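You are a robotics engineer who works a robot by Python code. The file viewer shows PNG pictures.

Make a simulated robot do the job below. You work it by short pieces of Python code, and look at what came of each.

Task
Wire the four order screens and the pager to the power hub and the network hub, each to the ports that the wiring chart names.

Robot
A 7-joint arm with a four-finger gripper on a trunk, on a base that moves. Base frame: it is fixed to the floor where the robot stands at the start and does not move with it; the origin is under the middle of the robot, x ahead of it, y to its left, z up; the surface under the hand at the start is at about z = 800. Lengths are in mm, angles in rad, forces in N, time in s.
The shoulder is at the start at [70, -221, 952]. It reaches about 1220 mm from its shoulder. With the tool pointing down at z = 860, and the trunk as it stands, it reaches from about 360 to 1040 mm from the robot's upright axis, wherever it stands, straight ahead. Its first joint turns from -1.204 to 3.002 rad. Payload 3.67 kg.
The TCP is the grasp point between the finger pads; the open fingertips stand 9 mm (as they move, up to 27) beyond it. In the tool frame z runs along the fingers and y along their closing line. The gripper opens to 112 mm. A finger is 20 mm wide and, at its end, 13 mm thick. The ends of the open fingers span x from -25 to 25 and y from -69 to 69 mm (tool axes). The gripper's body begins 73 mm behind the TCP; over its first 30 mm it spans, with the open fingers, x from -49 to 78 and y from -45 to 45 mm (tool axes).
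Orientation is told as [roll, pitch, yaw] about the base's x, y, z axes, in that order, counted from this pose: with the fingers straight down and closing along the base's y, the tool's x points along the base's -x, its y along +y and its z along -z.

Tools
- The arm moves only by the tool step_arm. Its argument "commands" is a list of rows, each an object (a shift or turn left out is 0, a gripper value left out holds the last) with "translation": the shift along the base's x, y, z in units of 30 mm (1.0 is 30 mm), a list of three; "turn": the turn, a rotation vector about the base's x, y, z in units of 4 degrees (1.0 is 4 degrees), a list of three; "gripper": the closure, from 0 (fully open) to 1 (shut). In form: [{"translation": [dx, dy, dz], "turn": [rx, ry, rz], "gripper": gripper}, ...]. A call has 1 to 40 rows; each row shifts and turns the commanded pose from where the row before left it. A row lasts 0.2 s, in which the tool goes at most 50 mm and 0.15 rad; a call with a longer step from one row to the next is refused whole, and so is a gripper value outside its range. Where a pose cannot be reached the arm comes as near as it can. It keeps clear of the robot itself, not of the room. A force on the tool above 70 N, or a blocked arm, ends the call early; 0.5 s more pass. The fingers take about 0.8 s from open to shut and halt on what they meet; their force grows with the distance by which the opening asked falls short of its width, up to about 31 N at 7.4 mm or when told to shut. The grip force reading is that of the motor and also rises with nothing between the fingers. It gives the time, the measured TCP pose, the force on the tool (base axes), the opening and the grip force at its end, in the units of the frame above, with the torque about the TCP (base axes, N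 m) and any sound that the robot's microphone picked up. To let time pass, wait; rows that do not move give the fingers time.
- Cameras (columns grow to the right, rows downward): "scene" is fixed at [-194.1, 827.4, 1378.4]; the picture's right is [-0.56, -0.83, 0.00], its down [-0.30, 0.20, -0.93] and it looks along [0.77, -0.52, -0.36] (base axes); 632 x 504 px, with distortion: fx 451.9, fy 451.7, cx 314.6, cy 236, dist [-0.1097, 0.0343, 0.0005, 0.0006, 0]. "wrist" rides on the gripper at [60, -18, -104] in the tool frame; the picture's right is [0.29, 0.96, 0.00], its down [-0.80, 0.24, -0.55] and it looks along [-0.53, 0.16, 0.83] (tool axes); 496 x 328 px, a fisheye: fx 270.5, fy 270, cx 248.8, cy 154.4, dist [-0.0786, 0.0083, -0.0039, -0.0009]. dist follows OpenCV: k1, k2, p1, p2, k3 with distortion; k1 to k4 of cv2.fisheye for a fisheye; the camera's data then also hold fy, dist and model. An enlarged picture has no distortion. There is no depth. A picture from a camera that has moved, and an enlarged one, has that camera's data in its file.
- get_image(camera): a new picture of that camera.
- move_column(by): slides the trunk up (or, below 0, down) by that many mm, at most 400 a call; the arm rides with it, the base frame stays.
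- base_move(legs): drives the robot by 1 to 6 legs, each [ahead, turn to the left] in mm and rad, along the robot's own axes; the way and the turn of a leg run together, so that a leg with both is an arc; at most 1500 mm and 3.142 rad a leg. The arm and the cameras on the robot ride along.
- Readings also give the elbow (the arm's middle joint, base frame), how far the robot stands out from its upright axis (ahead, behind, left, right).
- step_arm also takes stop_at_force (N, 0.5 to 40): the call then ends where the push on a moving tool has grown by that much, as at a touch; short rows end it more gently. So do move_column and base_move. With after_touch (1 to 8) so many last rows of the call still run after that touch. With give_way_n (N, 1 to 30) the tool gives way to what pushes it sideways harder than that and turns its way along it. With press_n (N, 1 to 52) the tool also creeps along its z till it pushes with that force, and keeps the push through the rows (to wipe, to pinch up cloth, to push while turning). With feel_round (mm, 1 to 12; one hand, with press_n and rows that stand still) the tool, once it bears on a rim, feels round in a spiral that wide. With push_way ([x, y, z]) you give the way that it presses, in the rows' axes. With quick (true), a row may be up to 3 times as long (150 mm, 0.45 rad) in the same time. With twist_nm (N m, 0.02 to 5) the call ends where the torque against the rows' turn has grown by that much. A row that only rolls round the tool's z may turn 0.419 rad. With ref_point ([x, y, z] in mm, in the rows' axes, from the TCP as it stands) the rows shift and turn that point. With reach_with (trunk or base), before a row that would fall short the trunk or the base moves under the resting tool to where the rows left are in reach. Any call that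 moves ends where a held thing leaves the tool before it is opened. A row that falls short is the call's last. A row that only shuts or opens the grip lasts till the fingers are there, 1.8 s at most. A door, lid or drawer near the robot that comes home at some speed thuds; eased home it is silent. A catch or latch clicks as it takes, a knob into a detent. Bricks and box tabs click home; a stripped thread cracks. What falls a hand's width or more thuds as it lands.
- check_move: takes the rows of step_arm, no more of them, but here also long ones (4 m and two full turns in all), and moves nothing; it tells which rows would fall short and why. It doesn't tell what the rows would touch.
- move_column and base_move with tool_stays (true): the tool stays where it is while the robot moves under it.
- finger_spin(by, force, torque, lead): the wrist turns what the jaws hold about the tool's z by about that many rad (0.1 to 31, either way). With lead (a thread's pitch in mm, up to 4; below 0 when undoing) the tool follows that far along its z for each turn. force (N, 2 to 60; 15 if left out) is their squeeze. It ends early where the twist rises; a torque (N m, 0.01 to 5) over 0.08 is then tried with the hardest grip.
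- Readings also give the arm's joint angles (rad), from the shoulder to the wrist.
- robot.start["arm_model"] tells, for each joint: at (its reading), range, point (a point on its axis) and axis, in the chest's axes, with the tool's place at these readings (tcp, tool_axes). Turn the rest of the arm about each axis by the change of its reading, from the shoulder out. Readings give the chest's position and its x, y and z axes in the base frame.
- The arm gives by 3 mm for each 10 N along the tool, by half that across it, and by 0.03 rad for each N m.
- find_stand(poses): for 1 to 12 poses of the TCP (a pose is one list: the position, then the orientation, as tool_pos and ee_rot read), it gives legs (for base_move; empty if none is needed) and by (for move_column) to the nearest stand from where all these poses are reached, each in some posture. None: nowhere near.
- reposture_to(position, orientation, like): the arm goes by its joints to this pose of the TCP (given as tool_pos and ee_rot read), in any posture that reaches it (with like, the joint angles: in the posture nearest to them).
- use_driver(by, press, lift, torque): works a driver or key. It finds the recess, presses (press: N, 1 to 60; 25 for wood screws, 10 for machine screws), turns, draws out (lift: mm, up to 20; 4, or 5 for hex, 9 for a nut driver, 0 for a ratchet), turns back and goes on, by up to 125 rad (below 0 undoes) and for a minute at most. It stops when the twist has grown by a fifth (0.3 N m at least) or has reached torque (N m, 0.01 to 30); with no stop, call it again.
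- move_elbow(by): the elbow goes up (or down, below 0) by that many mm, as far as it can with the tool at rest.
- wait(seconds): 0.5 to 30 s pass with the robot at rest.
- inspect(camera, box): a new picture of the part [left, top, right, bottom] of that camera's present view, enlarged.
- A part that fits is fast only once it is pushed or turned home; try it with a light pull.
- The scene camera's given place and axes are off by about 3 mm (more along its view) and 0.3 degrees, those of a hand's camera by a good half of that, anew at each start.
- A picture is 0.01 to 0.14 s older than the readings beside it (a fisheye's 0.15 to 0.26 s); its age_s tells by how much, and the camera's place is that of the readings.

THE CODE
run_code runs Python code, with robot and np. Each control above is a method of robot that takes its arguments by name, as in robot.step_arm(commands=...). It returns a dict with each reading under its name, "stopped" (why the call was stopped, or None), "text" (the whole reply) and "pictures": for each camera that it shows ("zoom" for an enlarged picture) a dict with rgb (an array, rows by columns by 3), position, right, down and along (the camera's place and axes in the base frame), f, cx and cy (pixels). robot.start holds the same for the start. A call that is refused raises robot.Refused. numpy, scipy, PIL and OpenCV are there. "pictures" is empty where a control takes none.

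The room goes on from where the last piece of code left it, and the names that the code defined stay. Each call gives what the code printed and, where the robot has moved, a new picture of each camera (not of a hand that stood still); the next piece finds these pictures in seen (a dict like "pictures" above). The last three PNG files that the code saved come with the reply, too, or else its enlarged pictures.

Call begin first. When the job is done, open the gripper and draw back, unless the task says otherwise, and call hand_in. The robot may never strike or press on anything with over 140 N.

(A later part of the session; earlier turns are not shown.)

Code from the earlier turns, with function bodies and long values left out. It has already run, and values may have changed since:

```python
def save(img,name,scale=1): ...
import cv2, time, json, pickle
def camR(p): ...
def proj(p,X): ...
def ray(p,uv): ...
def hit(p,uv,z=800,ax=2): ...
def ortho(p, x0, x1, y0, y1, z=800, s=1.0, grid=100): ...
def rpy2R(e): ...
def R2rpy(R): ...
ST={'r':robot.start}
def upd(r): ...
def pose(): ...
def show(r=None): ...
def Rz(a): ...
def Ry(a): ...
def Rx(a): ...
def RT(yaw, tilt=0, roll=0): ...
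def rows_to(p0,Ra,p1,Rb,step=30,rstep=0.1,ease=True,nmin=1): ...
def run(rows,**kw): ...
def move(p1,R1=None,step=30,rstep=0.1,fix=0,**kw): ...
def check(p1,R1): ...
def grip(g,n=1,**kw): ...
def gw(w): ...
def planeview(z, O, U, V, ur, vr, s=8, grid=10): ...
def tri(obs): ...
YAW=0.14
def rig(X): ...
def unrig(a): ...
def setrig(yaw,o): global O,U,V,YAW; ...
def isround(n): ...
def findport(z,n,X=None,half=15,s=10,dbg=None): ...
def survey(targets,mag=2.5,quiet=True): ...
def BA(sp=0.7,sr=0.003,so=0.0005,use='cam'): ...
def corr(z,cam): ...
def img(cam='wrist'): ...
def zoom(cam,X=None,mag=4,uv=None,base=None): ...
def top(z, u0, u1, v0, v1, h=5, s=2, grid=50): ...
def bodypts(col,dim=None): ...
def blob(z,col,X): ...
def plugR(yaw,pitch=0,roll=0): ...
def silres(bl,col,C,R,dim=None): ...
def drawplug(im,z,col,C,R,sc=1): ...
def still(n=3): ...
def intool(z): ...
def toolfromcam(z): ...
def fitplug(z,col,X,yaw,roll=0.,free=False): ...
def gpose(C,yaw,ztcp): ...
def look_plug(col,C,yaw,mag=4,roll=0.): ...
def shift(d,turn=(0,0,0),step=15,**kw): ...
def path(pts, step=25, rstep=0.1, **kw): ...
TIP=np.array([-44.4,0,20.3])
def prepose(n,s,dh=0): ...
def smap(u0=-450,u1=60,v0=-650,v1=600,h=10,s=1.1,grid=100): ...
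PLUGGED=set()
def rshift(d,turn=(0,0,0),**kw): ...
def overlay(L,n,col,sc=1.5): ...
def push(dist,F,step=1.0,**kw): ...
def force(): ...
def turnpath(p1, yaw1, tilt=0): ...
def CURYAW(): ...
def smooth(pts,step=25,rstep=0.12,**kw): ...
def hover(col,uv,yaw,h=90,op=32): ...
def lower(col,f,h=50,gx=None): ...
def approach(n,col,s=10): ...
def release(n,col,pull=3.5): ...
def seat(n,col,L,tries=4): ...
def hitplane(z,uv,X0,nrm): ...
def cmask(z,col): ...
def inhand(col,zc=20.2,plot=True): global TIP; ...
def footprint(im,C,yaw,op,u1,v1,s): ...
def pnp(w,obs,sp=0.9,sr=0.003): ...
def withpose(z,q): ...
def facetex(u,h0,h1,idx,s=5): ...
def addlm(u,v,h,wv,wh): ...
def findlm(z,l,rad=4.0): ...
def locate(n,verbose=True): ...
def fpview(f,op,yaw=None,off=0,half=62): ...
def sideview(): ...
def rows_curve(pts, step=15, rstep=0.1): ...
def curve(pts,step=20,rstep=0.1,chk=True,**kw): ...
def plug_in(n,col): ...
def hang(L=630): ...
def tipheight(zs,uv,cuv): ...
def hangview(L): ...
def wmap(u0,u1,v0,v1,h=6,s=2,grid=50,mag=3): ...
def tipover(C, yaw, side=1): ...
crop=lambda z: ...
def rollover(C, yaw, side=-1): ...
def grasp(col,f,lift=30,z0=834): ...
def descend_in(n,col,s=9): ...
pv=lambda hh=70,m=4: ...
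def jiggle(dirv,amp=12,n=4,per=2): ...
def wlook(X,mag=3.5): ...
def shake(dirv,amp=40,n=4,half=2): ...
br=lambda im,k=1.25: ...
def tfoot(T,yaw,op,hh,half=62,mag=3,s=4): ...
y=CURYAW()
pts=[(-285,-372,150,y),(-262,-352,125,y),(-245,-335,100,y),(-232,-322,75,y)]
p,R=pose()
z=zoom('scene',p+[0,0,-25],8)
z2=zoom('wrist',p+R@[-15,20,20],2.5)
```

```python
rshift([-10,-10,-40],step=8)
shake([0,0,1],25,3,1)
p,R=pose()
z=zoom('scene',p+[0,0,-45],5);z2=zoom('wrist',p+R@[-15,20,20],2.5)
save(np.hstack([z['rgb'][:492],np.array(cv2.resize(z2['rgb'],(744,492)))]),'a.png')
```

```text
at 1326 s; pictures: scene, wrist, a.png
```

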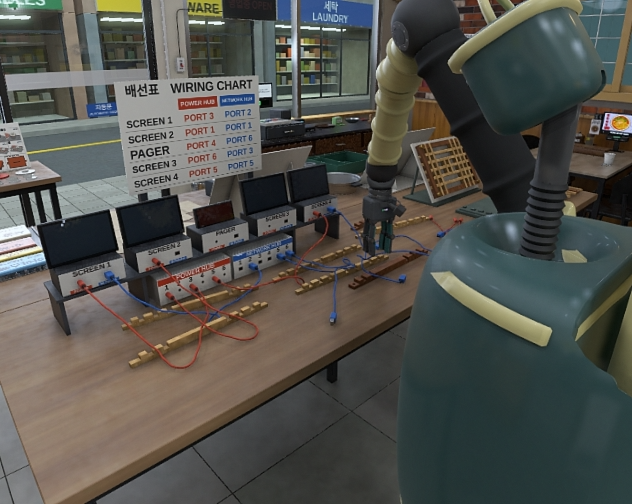

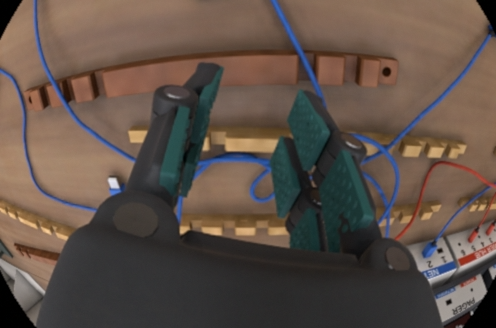

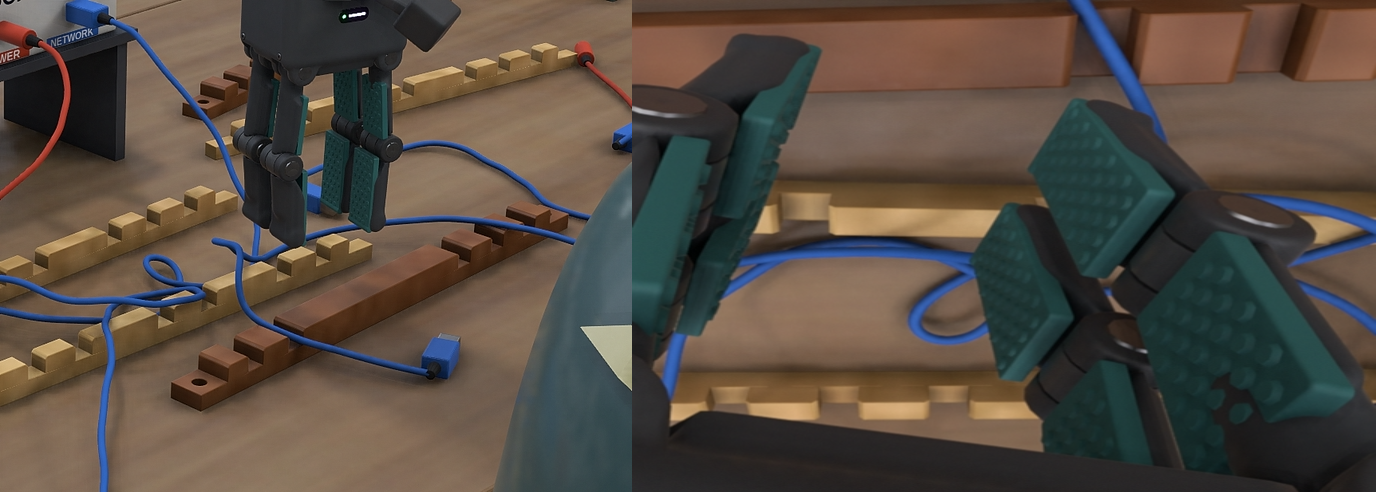

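```python
rshift([0,0,60],step=10)
y=CURYAW()
curve([(-260,-380,260,y),(-290,-420,340,y)],step=20)
pt=unrig([-300,-420,340])
r=upd(robot.reposture_to(position=[float(x) for x in pt],orientation=[0,0,float(YAW)],like=[2.6,0.9,0.834,2.0,-0.773,-1.679,0.817]))
print(r['text'])
```

```text
time: 1338.1
tool_pos: [642.3, -72.1, 1139.3]
ee_rot: [-0.002, -0.003, 0.158]
wrist_force: [0.5, 0.5, -0.3]
torque: [0.0, -0.01, 0.01]
gripper_width: 39.7
finger_force: 0.0
joint angles: [2.812, 1.138, 0.782, 1.885, -1.044, -1.81, 0.576]
elbow: [274.0, -353.3, 1230.6]
trunk travel left (down, up): [-459.0, 381.0]
robot x, y, heading: [24.3, 302.6, 0.115]
stands out: [629.0, 280.0, 300.0, 778.0]
chest position: [25.0, 300.0, 1010.3]
chest axes: [[0.9931, 0.1173, -0.0001], [-0.1173, 0.9931, 0.0006], [0.0002, -0.0006, 1.0]]
at 1338 s; pictures: scene, wrist
```

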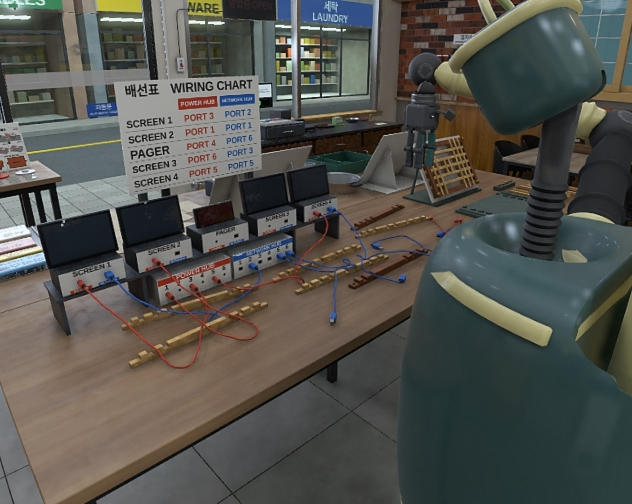

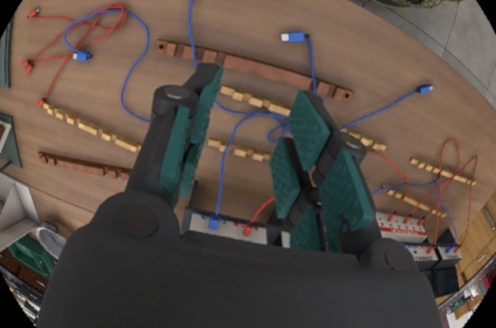

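```python
r=upd(robot.move_column(by=-58));grip(0)
curve([(-360,-440,230,YAW)],step=20)
m=wmap(-450,-100,-650,-200,h=8,s=2.4)
save(m,'a.png');print(ST['r']['joint angles'])
```

```text
[2.744, 1.356, 0.922, 2.044, -1.133, -1.92, 0.651]
at 1343 s; pictures: scene, wrist, a.png
```

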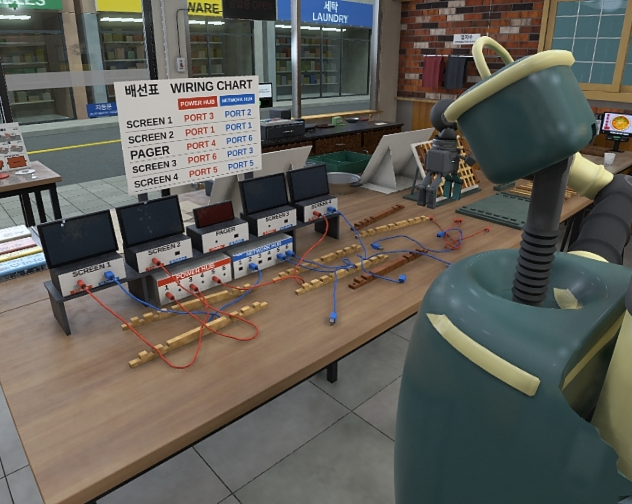

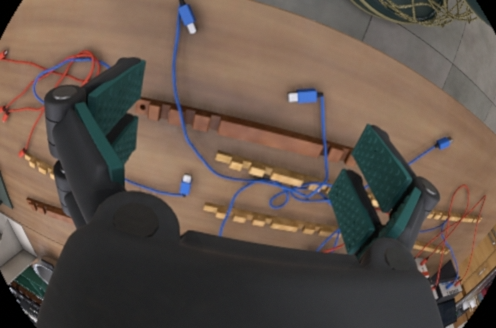

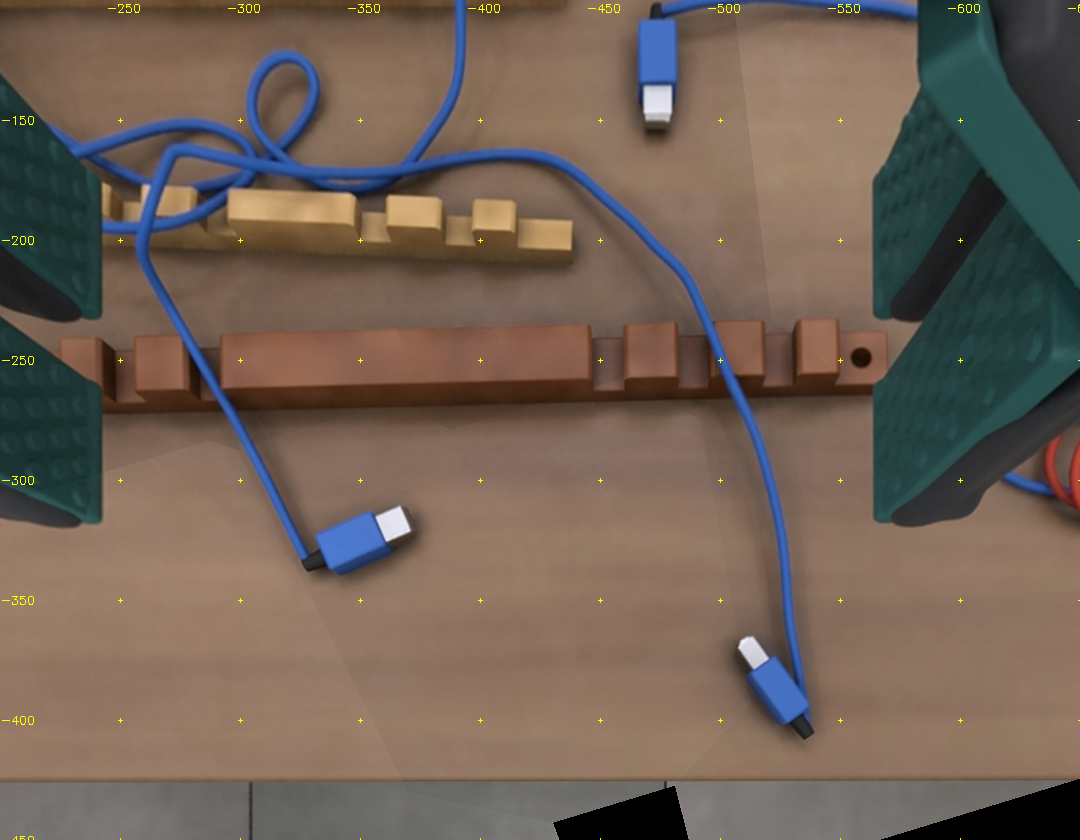

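```python
f=hover('b',(-326,-346),YAW-np.radians(68),h=100,op=60)
save(np.hstack([f['im'],cv2.resize(fpview(f,30),(f['im'].shape[0],f['im'].shape[0]))]),'a.png');print({k:f[k] for k in f if k not in('im','z')})
```

```text
plug [-324.25 -347.24    7.1 ] yaw -1.167 rms 0.23 rel [-21.22   2.17  92.76] dyaw 0.021 | free h 4.1 pitch -0.02 roll -0.02 rms 0.11
{'C': array([607.45,  -4.6 , 807.1 ]), 'yaw': np.float64(-1.0124283996017955), 'pitch': 0, 'roll': 0.0, 'rms': np.float64(0.23350413655323857), 'b': {'sup': array([ 306.3 ,  335.53,  359.09,  385.94,  409.82,  426.85,  436.58,  439.41,  434.71,  422.75,  403.68,  377.72,  345.3 ,  307.11,  265.15,
        224.98,  181.09,  134.27,   85.15,   34.96,  -15.83,  -66.19, -115.27, -162.38, -206.7 , -246.7 , -280.08, -296.25, -307.22, -312.76,
       -312.95, -307.22, -296.24, -280.17, -259.31, -234.01, -204.7 , -170.84, -134.05,  -88.15,  -40.23,    8.39,   56.87,  104.93,  151.21,
        195.06,  235.71,  272.33]), 'pts': array([[306., 244.],
       [305., 248.],
       [296., 278.],
       [287., 307.],
       [277., 339.],
       [276., 341.],
       [273., 344.],
       [271., 345.],
       [270., 345.],
       [265., 344.],
       [212., 331.],
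       [210., 330.],
       [208., 328.],
       [207., 326.],
       [207., 320.],
       [210., 304.],
       [217., 276.],
       [229., 229.],
       [234., 210.],
       [235., 208.],
       [238., 205.],
       [246., 205.],
       [294., 218.],
       [300., 220.],
       [303., 223.],
       [304., 225.],
       [306., 242.]]), 'ppm': np.float64(4.586245096660908), 'cen': array([255.64, 277.74]), 'z': {'position': array([ 546.49,   57.06, 1006.53]), 'right': array([0.67, 0.74, 0.  ]), 'down': array([ 0.61, -0.56,  0.56]), 'along': array([ 0.41, -0.38, -0.83]), 'f': 975.3, 'cx': 276.2, 'cy': 456.2, 'age_s': 0.183, 'rgb': array([[[142, 110,  90],
        [141, 111,  89],
        [139, 111,  89],
        ...,
        [137, 111,  93],
        [140, 113,  95],
        [140, 115,  95]],

       [[141, 110,  90],
        [140, 110,  89],
        [140, 111,  90],
        ...,
        [139, 112,  93],
        [139, 112,  93],
        [139, 113,  94]],

       [[139, 110,  89],
        [140, 111,  90],
        [140, 111,  90],
        ...,
        [139, 113,  93],
        [140, 113,  94],
        [139, 112,  93]],

       ...,

       [[ 27,  40,  36],
        [ 31,  43,  39],
        [ 36,  48,  45],
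        ...,
        [ 28,  29,  29],
        [ 30,  30,  30],
        [ 30,  29,  30]],

       [[ 26,  41,  37],
        [ 29,  43,  39],
        [ 32,  46,  42],
        ...,
        [ 27,  29,  29],
        [ 27,  28,  29],
        [ 29,  28,  30]],

       [[ 26,  41,  38],
        [ 27,  43,  38],
        [ 29,  45,  41],
        ...,
        [ 26,  28,  28],
        [ 28,  28,  29],
        [ 28,  27,  29]]], shape=(496, 496, 3), dtype=uint8), 'cam': 'wrist', 'tp': array([595.6,  12.1, 899.9]), 'tR': array([[-0.51,  0.86, -0.  ],
       [ 0.86,  0.51, -0.  ],
       [-0.  , -0.  , -1.  ]])}}, 'rel': array([-21.22,   2.17,  92.76]), 'dyaw': np.float64(0.021209761075043687), 'free': {'C': array([608.38,  -5.56, 804.06]), 'yaw': np.float64(-1.0157803049723797), 'pitch': np.float64(-0.017010355059924917), 'roll': np.float64(-0.022239652945058697), 'rms': np.float64(0.11253210152692526), 'b': {'sup': array([ 306.3 ,  335.53,  359.09,  385.94,  409.82,  426.85,  436.58,  439.41,  434.71,  422.75,  403.68,  377.72,  345.3 ,  307.11,  265.15,
        224.98,  181.09,  134.27,   85.15,   34.96,  -15.83,  -66.19, -115.27, -162.38, -206.7 , -246.7 , -280.08, -296.25, -307.22, -312.76,
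       -312.95, -307.22, -296.24, -280.17, -259.31, -234.01, -204.7 , -170.84, -134.05,  -88.15,  -40.23,    8.39,   56.87,  104.93,  151.21,
        195.06,  235.71,  272.33]), 'pts': array([[306., 244.],
       [305., 248.],
       [296., 278.],
       [287., 307.],
       [277., 339.],
       [276., 341.],
       [273., 344.],
       [271., 345.],
       [270., 345.],
       [265., 344.],
       [212., 331.],
       [210., 330.],
       [208., 328.],
       [207., 326.],
       [207., 320.],
       [210., 304.],
       [217., 276.],
       [229., 229.],
       [234., 210.],
       [235., 208.],
       [238., 205.],
       [246., 205.],
       [294., 218.],
       [300., 220.],
       [303., 223.],
       [304., 225.],
       [306., 242.]]), 'ppm': np.float64(4.586245096660908), 'cen': array([255.64, 277.74]), 'z': {'position': array([ 546.49,   57.06, 1006.53]), 'right': array([0.67, 0.74, 0.  ]), 'down': array([ 0.61, -0.56,  0.56]), 'along': array([ 0.41, -0.38, -0.83]), 'f': 975.3, 'cx': 276.2, 'cy': 456.2, 'age_s': 0.183, 'rgb': array([[[142, 110,  90],
        [141, 111,  89],
        [139, 111,  89],
        ...,
        [137, 111,  93],
        [140, 113,  95],
        [140, 115,  95]],

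       [[141, 110,  90],
        [140, 110,  89],
        [140, 111,  90],
        ...,
        [139, 112,  93],
        [139, 112,  93],
        [139, 113,  94]],

       [[139, 110,  89],
        [140, 111,  90],
        [140, 111,  90],
        ...,
        [139, 113,  93],
        [140, 113,  94],
        [139, 112,  93]],

       ...,

       [[ 27,  40,  36],
        [ 31,  43,  39],
        [ 36,  48,  45],
        ...,
        [ 28,  29,  29],
        [ 30,  30,  30],
        [ 30,  29,  30]],

       [[ 26,  41,  37],
        [ 29,  43,  39],
        [ 32,  46,  42],
        ...,
        [ 27,  29,  29],
        [ 27,  28,  29],
        [ 29,  28,  30]],

       [[ 26,  41,  38],
        [ 27,  43,  38],
        [ 29,  45,  41],
        ...,
        [ 26,  28,  28],
        [ 28,  28,  29],
        [ 28,  27,  29]]], shape=(496, 496, 3), dtype=uint8), 'cam': 'wrist', 'tp': array([595.6,  12.1, 899.9]), 'tR': array([[-0.51,  0.86, -0.  ],
       [ 0.86,  0.51, -0.  ],
       [-0.  , -0.  , -1.  ]])}}}}
at 1348 s; pictures: scene, wrist, a.png
```

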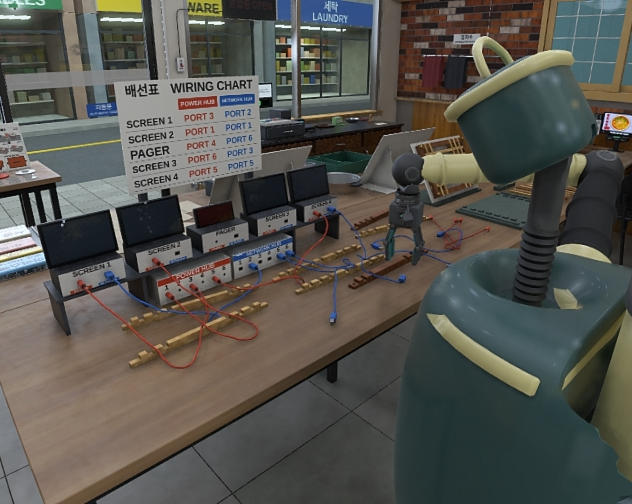

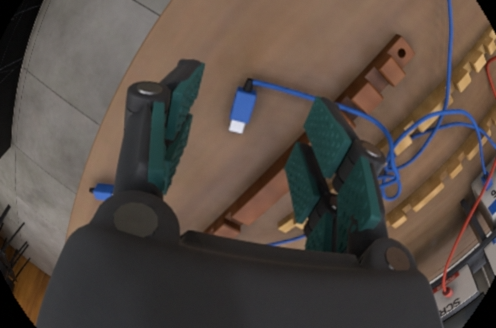

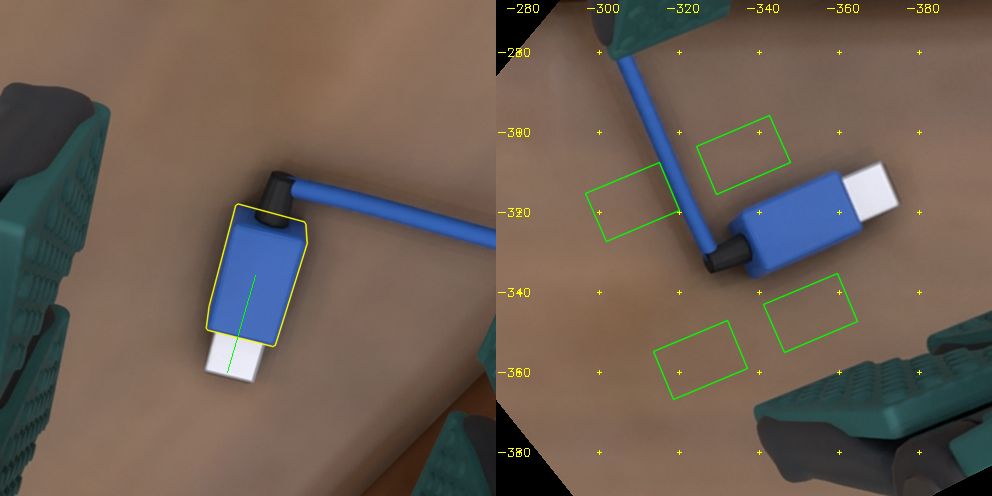

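```python
grip(gw(30));f=lower('b',f,h=50)
f['rel'][0]+=1.5
h=grasp('b',f,lift=30,z0=834)
save(np.hstack([f['im'],h['im']]),'a.png')
```

```text
plug [-325.71 -345.66    7.1 ] yaw -1.157 rms 0.40 rel [-18.41  -2.01  43.81] dyaw 0.007 | free h 2.5 pitch 0.03 roll -0.01 rms 0.12
touch 827.4
t 1354.9 p [597.2, 11.5, 827.5] rpy [0.003, 0.003, -1.011] F [0.3, -0.8, -0.4] T [-0.01, 0.01, 0.0] w 16.0 ff 30.9 stop None
in hand: front x -32.3, right edge y 8.0, width 16.0 TIP [-45.79   0.    20.2 ]
at 1356 s; pictures: scene, wrist, a.png
```

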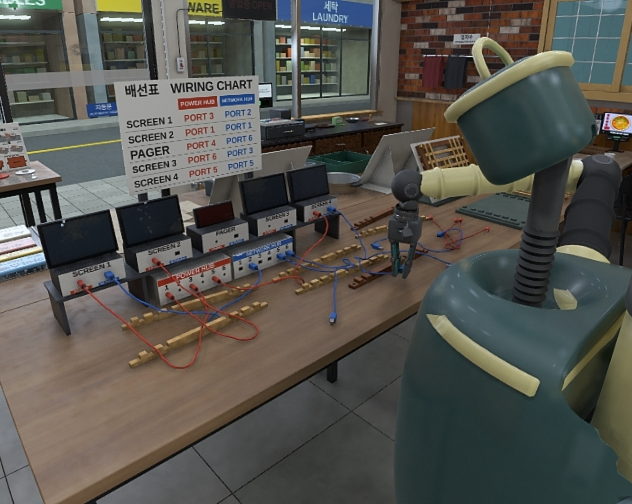

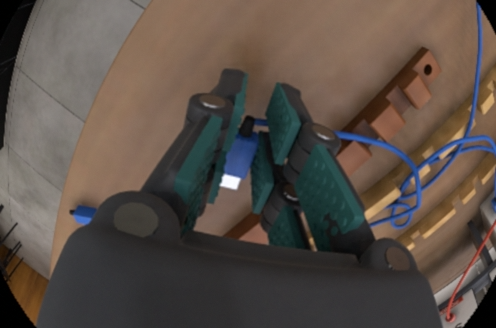

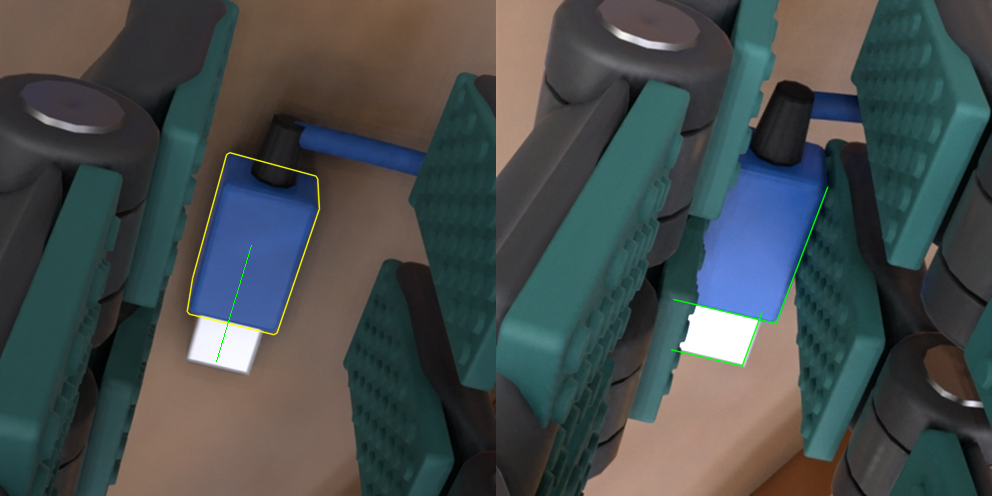

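```python
y=CURYAW()
curve([(-310,-325,120,y),(-260,-310,220,y+0.5),(-200,-290,300,YAW)],step=14)
z=zoom('scene',unrig([-230,-360,130]),2.8)
save(z['rgb'],'a.png',2);show()
```

```text
t 1362.0 p [722.4, 70.0, 1102.1] rpy [0.0, -0.001, 0.159] F [0.1, 0.2, 0.3] T [0.0, 0.01, 0.0] w 16.0 ff 30.5 stop None
at 1362 s; pictures: scene, wrist, a.png
```

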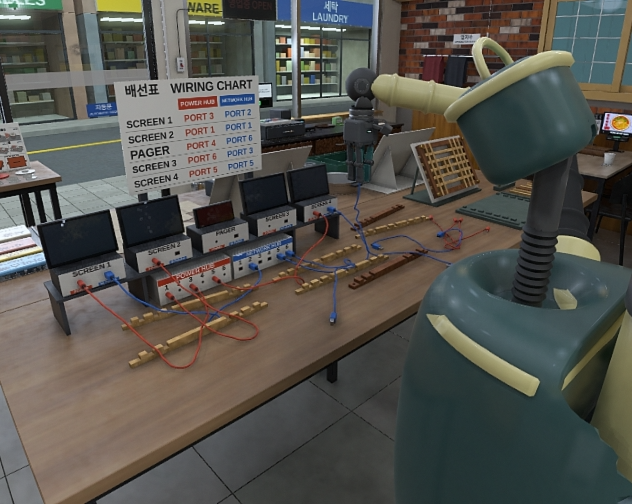

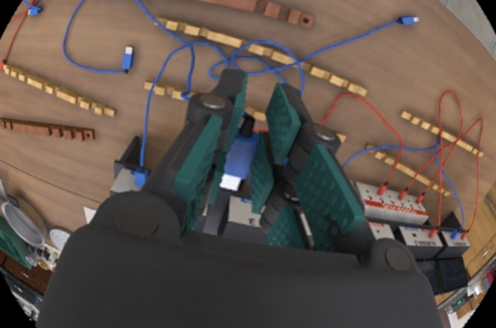

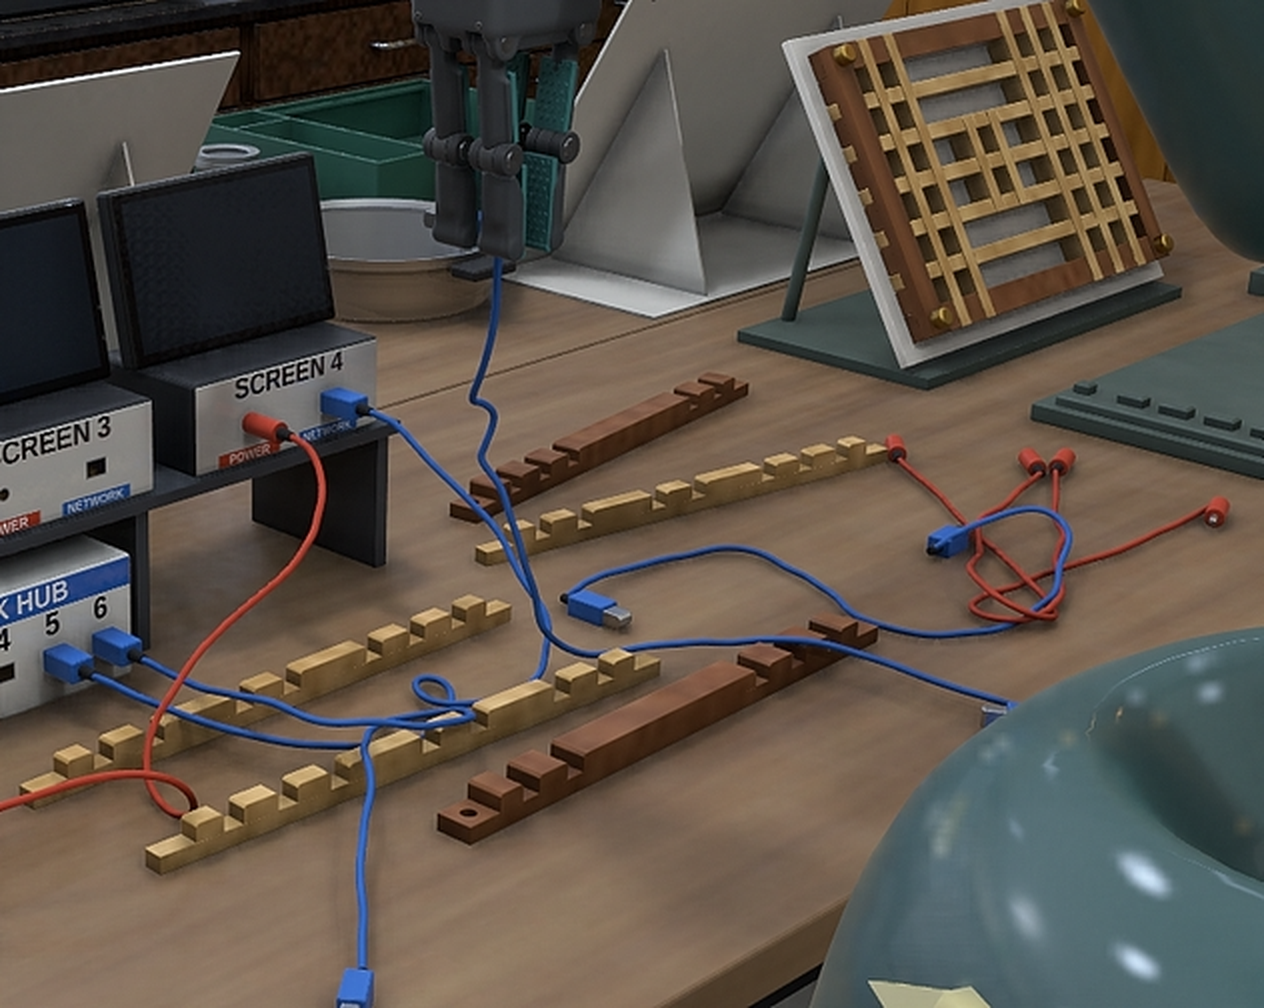

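```python
h=inhand('b');TIP[1]=0.15
n='S3n';a=rig(prepose(n,40,25))
curve([(a[0]-50,a[1]-25,260,YAW),(*a,YAW)],step=15);move(prepose(n,16,0),RT(YAW),step=12)
z=zoom('scene',unrig([-200,-340,80]),2.8)
save(z['rgb'],'b.png',1.5);show()
```

```text
in hand: front x -32.3, right edge y 8.1, width 16.0 TIP [-45.85   0.    20.2 ]
t 1367.9 p [866.3, 172.7, 940.7] rpy [0.0, -0.001, 0.159] F [-0.3, 0.6, -1.1] T [0.03, 0.03, -0.02] w 16.0 ff 30.7 stop None
at 1368 s; pictures: scene, wrist, b.png
```

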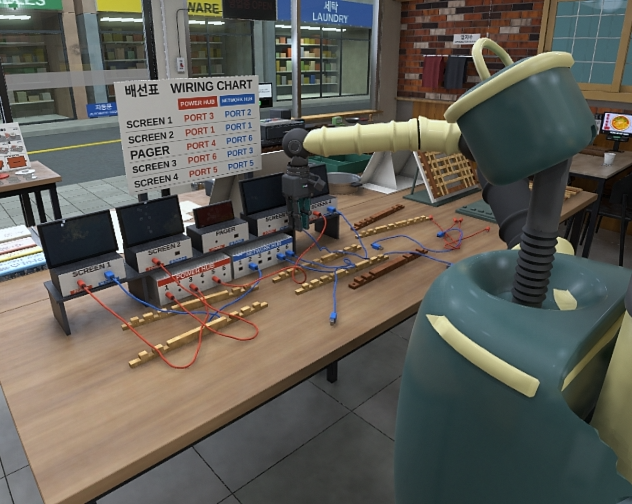

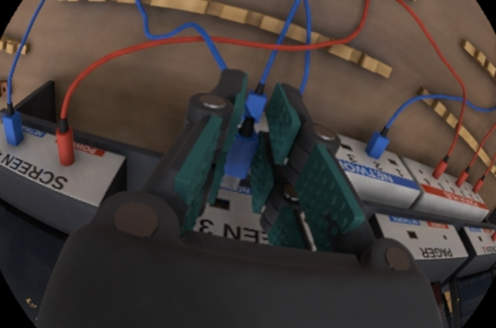

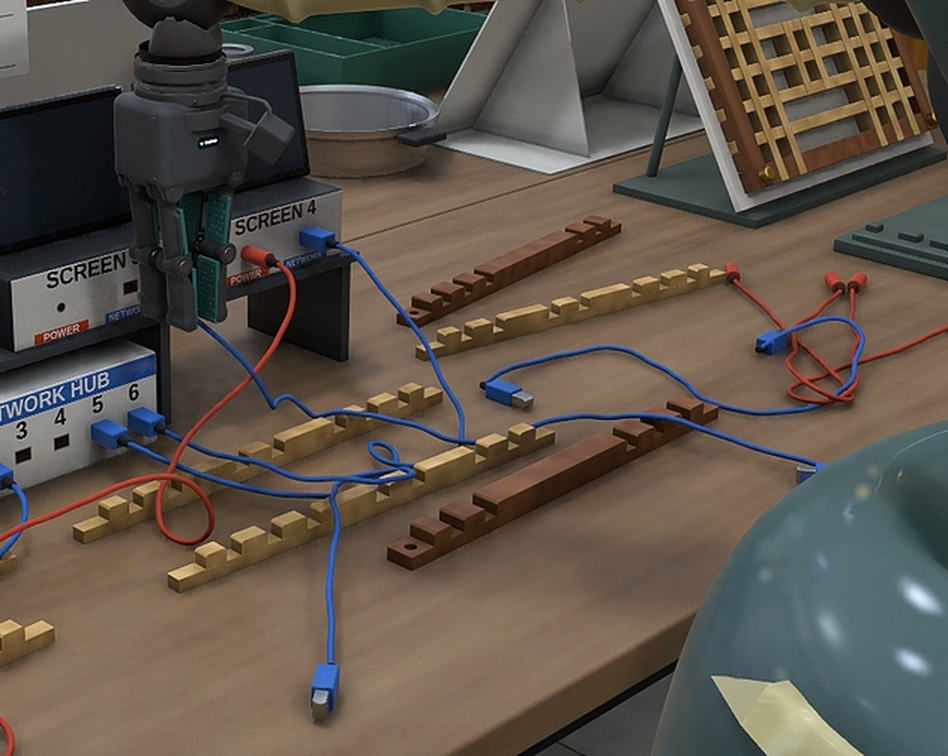

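```python
z=zoom('scene',unrig([-70,-260,60]),6);w=img();z2=zoom('wrist',uv=np.array([200,55]),mag=3,base=w)
save(np.hstack([z['rgb'][:492],np.array(cv2.resize(z2['rgb'],(744,492)))]),'a.png')
```

```text
at 1368 s; pictures: a.png
```

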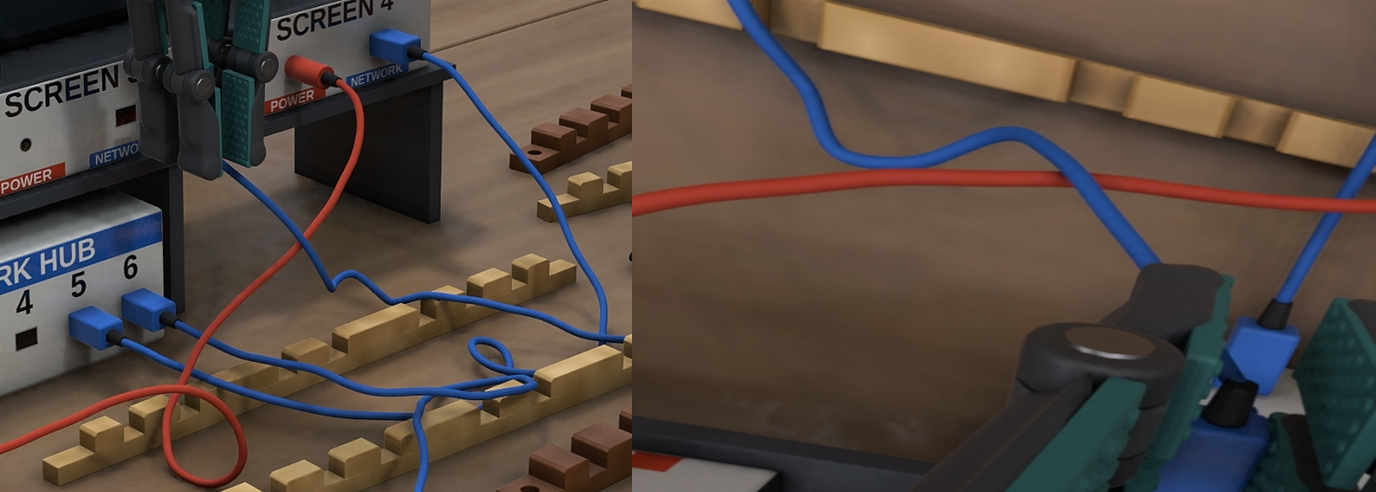

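```python
L,ok=plug_in('S3n','b');print(PLUGGED)
```

```text
tip-port [-15.66   1.15  -0.19] rot [ 0. -4. -1.] holes 4 marks 11 res 1.7 dcam [-0.59 -0.51  0.86]
tip-port [-4.21 -1.09 -0.21] rot [ 1. -5. -1.] holes 4 marks 13 res 1.8 dcam [-0.58  0.31  0.38]
tip-port [-3.96 -0.44  0.17] rot [ 1. -6. -1.] holes 5 marks 13 res 2.0 dcam [-0.51  1.21  0.81]
push: rig [ -19.29 -212.8   141.  ] F [-2.78 -0.27 -2.  ] |  | []
tip-port [5.38 0.27 0.2 ] rot [-1.  1. -2.] holes 5 marks 12 res 1.8 dcam [-1.21 -0.01  0.97]
push: rig [ -11.49 -213.41  142.7 ] F [-20.6   -0.32  -0.7 ] |  | ['heard: snap']
tip-port [13.54  0.16  0.05] rot [-3.  7. -2.] holes 3 marks 11 res 1.4 dcam [-0.67 -0.54  0.71]
pull test F [ 7.02  0.22 -1.5 ] depth before/after 13.5 13.1
S3n DONE
{'S1n', 'S4n', 'P1', 'S4p', 'S3n', 'P5', 'S2p', 'N5', 'N2', 'S1p', 'P3', 'N6'}
at 1389 s; pictures: scene, wrist, a.png
```

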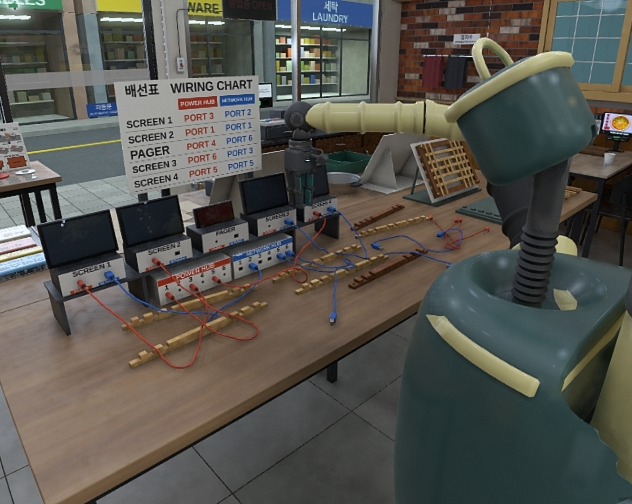

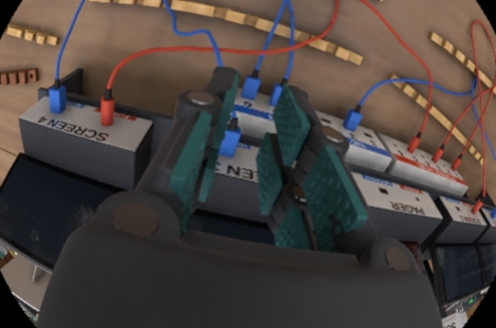

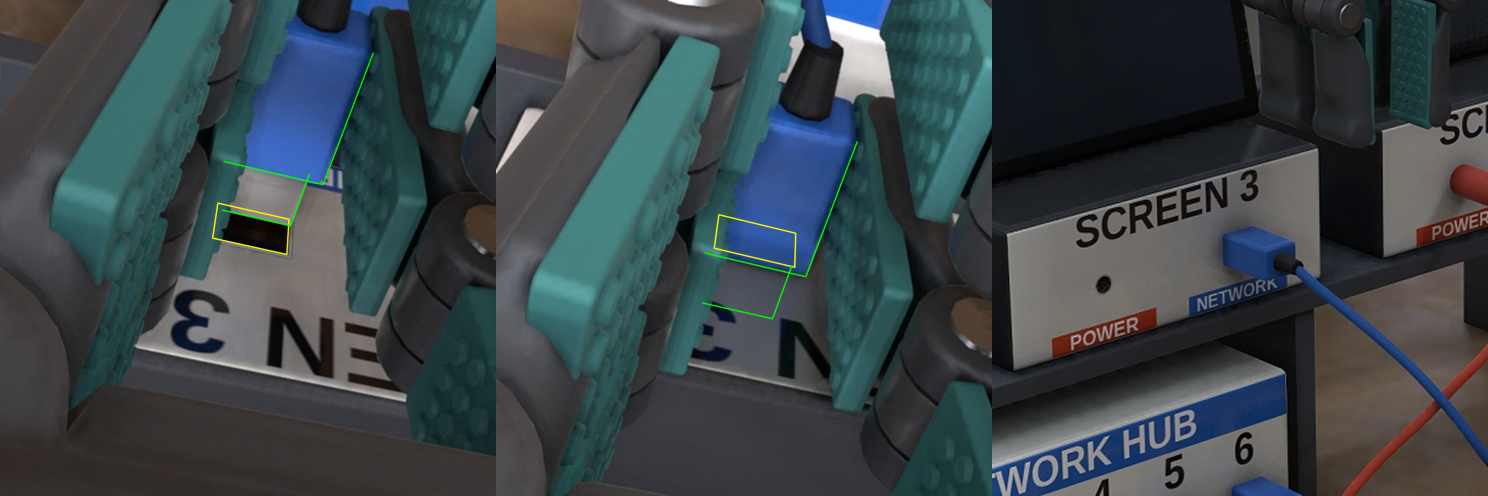

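```python
curve([(-120,-260,260,YAW),(-340,-500,200,YAW)],step=25);grip(0)
m=wmap(-450,-150,-680,-340,h=8,s=3)
save(m,'a.png');print(ST['r']['joint angles'])
```

```text
[2.724, 1.414, 0.883, 1.972, -1.244, -1.93, 0.52]
at 1395 s; pictures: scene, wrist, a.png
```

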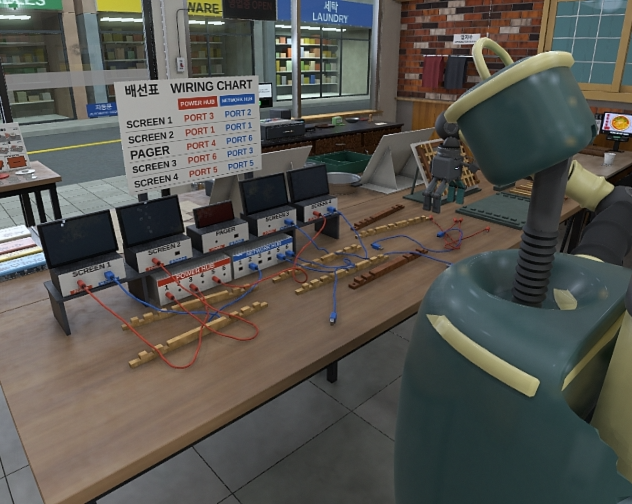

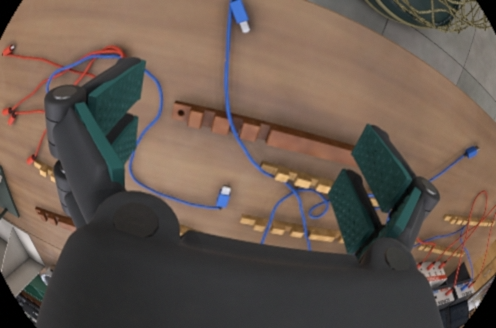

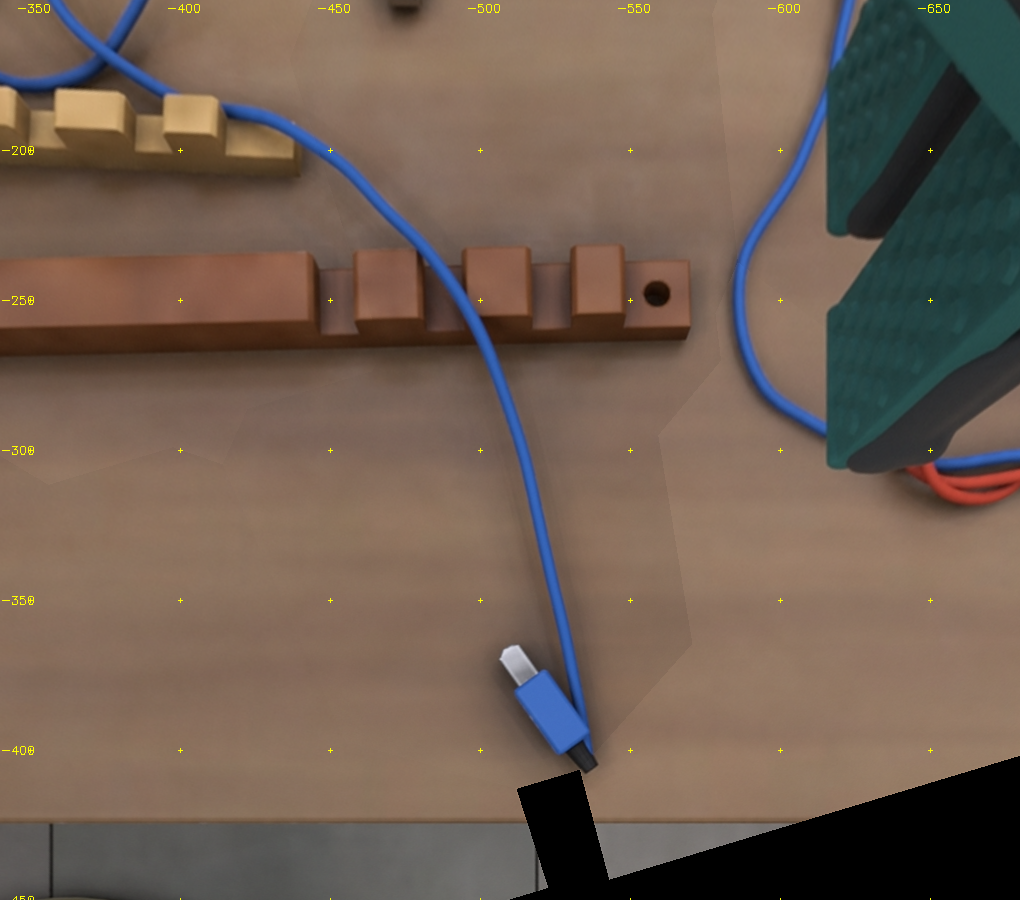

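```python
def pinch(u,v,az,op=24,z0=845):
    yaw=YAW+az
    p,R=pose()
    curve([(u,v,max(110,min(rig(p)[2],200)),yaw),(u,v,70,yaw)],step=20)
    grip(gw(op))
    m=wmap(u-70,u+70,v-70,v+70,h=6,s=5,grid=20,mag=2.5)
    return m
def pinch_down(z0=845):
    p,R=pose();shift([0,0,z0-p[2]],step=8,stop_at_force=4)
    n=int((pose()[0][2]-823.5)/0.8)
    r=upd(robot.step_arm(commands=[dict(translation=[0,0,-0.8/30])]*min(n,40),stop_at_force=2.5))
    zt=pose()[0][2];print('touch' if r['stopped'] else 'NO TOUCH',zt)
    if zt>830.5: print('too high');return False
    grip(1,1);still(1);show();return True
m=pinch(-326,-519,np.radians(12));save(m,'a.png');print(rig(pose()[0]))
```

```text
[-328.64 -518.81   74.1 ]
at 1399 s; pictures: scene, wrist, a.png
```

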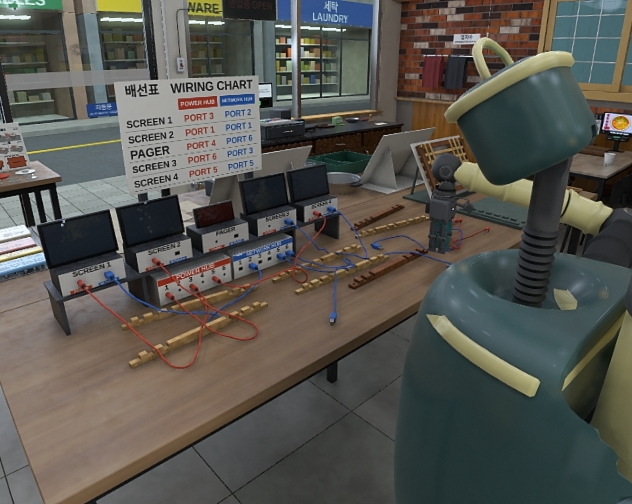

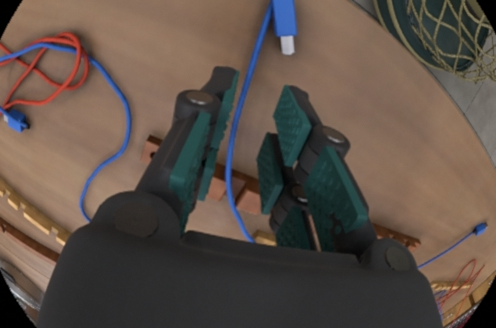

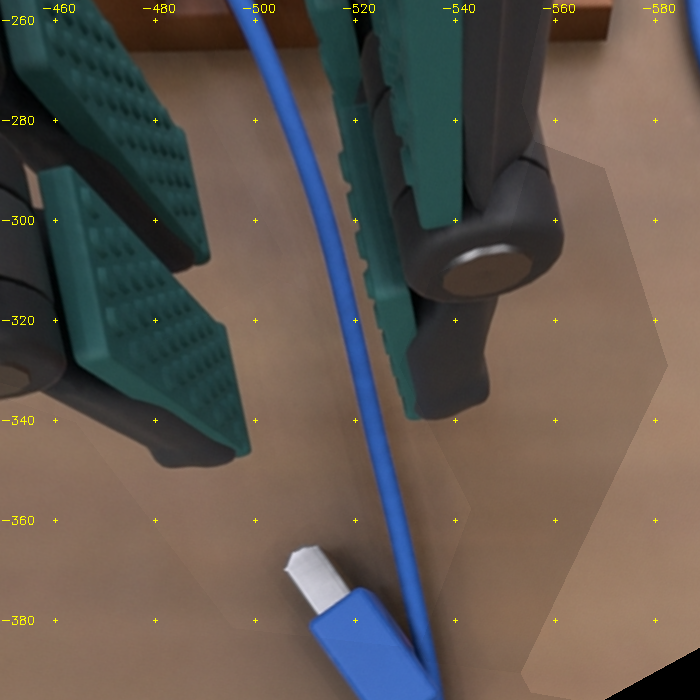

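```python
rshift([2,-1,0])
if pinch_down():
    y=CURYAW()
    curve([(-335,-520,80,y),(-335,-510,150,y),(-300,-400,160,y)],step=10)
    robot.wait(seconds=10)
    p,R=pose()
    z=zoom('scene',p+[0,0,-70],6);z2=zoom('wrist',p+R@[45,0,80],2)
    save(np.hstack([z['rgb'][:492],np.array(cv2.resize(z2['rgb'],(744,492)))]),'a.png')
```

```text
touch 826.9
t 1407.3 p [632.6, -175.1, 826.5] rpy [0.005, -0.001, 0.362] F [-0.5, 0.4, -0.2] T [0.01, 0.0, -0.02] w 2.9 ff 31.1 stop None
at 1424 s; pictures: scene, wrist, a.png
```

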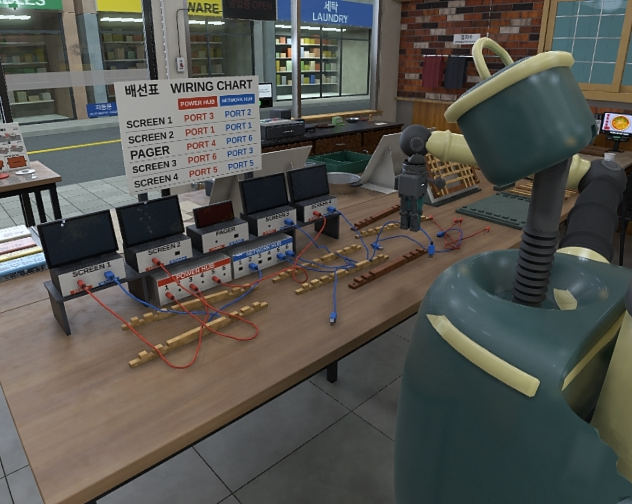

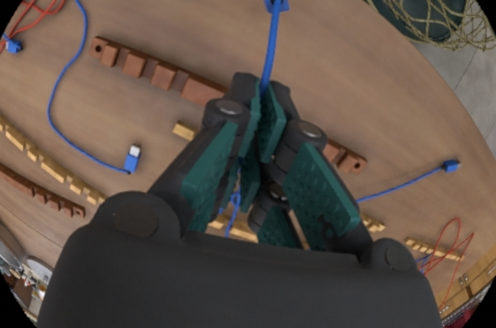

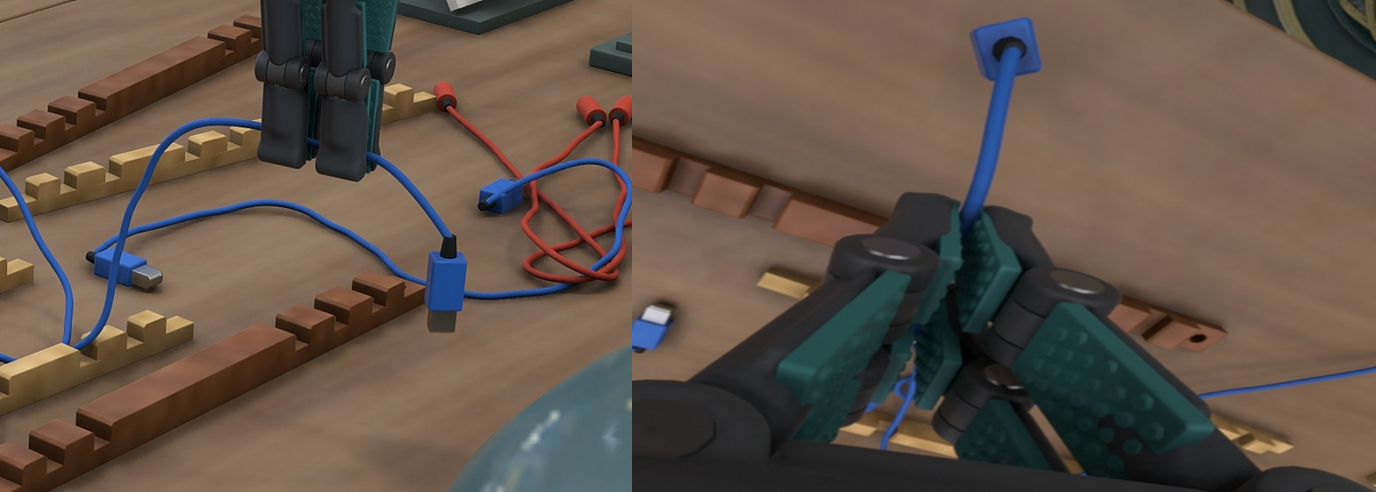

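```python
X,res=tri([(z,np.array([452,240])),(z2,np.array([(1012-632)/1.5,48/1.5]))]);print(rig(X),res)
print(tipheight(z,np.array([441,331]),rig(X)[:2]),rig(pose()[0]))
```

```text
[-366.97 -418.83  111.36] [2.58, 2.58]
[-364.17 -417.11   64.57] [-299.72 -400.46  160.9 ]
at 1424 s; pictures: none, as the robot has not moved
```

```python
def layarc(az,drop,r=47,end=88,d0=(0,0)):
    y=CURYAW();c=rig(pose()[0])
    if d0!=(0,0):
        curve([(c[0]+d0[0],c[1]+d0[1],c[2]-drop+12,y)],step=4);robot.wait(seconds=5)
    c=np.array([c[0]+d0[0],c[1]+d0[1],c[2]-drop]);d=np.array([np.cos(az),np.sin(az)])
    pts=[(*c,y)]
    for a in np.radians(np.linspace(0,end,7)[1:]):
        pts.append((c[0]+d[0]*r*np.sin(a),c[1]+d[1]*r*np.sin(a),c[2]-r*0.85*(1-np.cos(a)),y))
    curve(pts,step=3)
layarc(np.radians(-58),67,d0=(-12,35))
p,R=pose();print(rig(p))
z=zoom('scene',unrig([-350,-410,20]),6);z2=zoom('wrist',p+R@[55,0,50],2)
save(np.hstack([z['rgb'][:492],np.array(cv2.resize(z2['rgb'],(744,492)))]),'a.png')
```

```text
[-288.16 -404.9    55.4 ]
at 1440 s; pictures: scene, wrist, a.png
```

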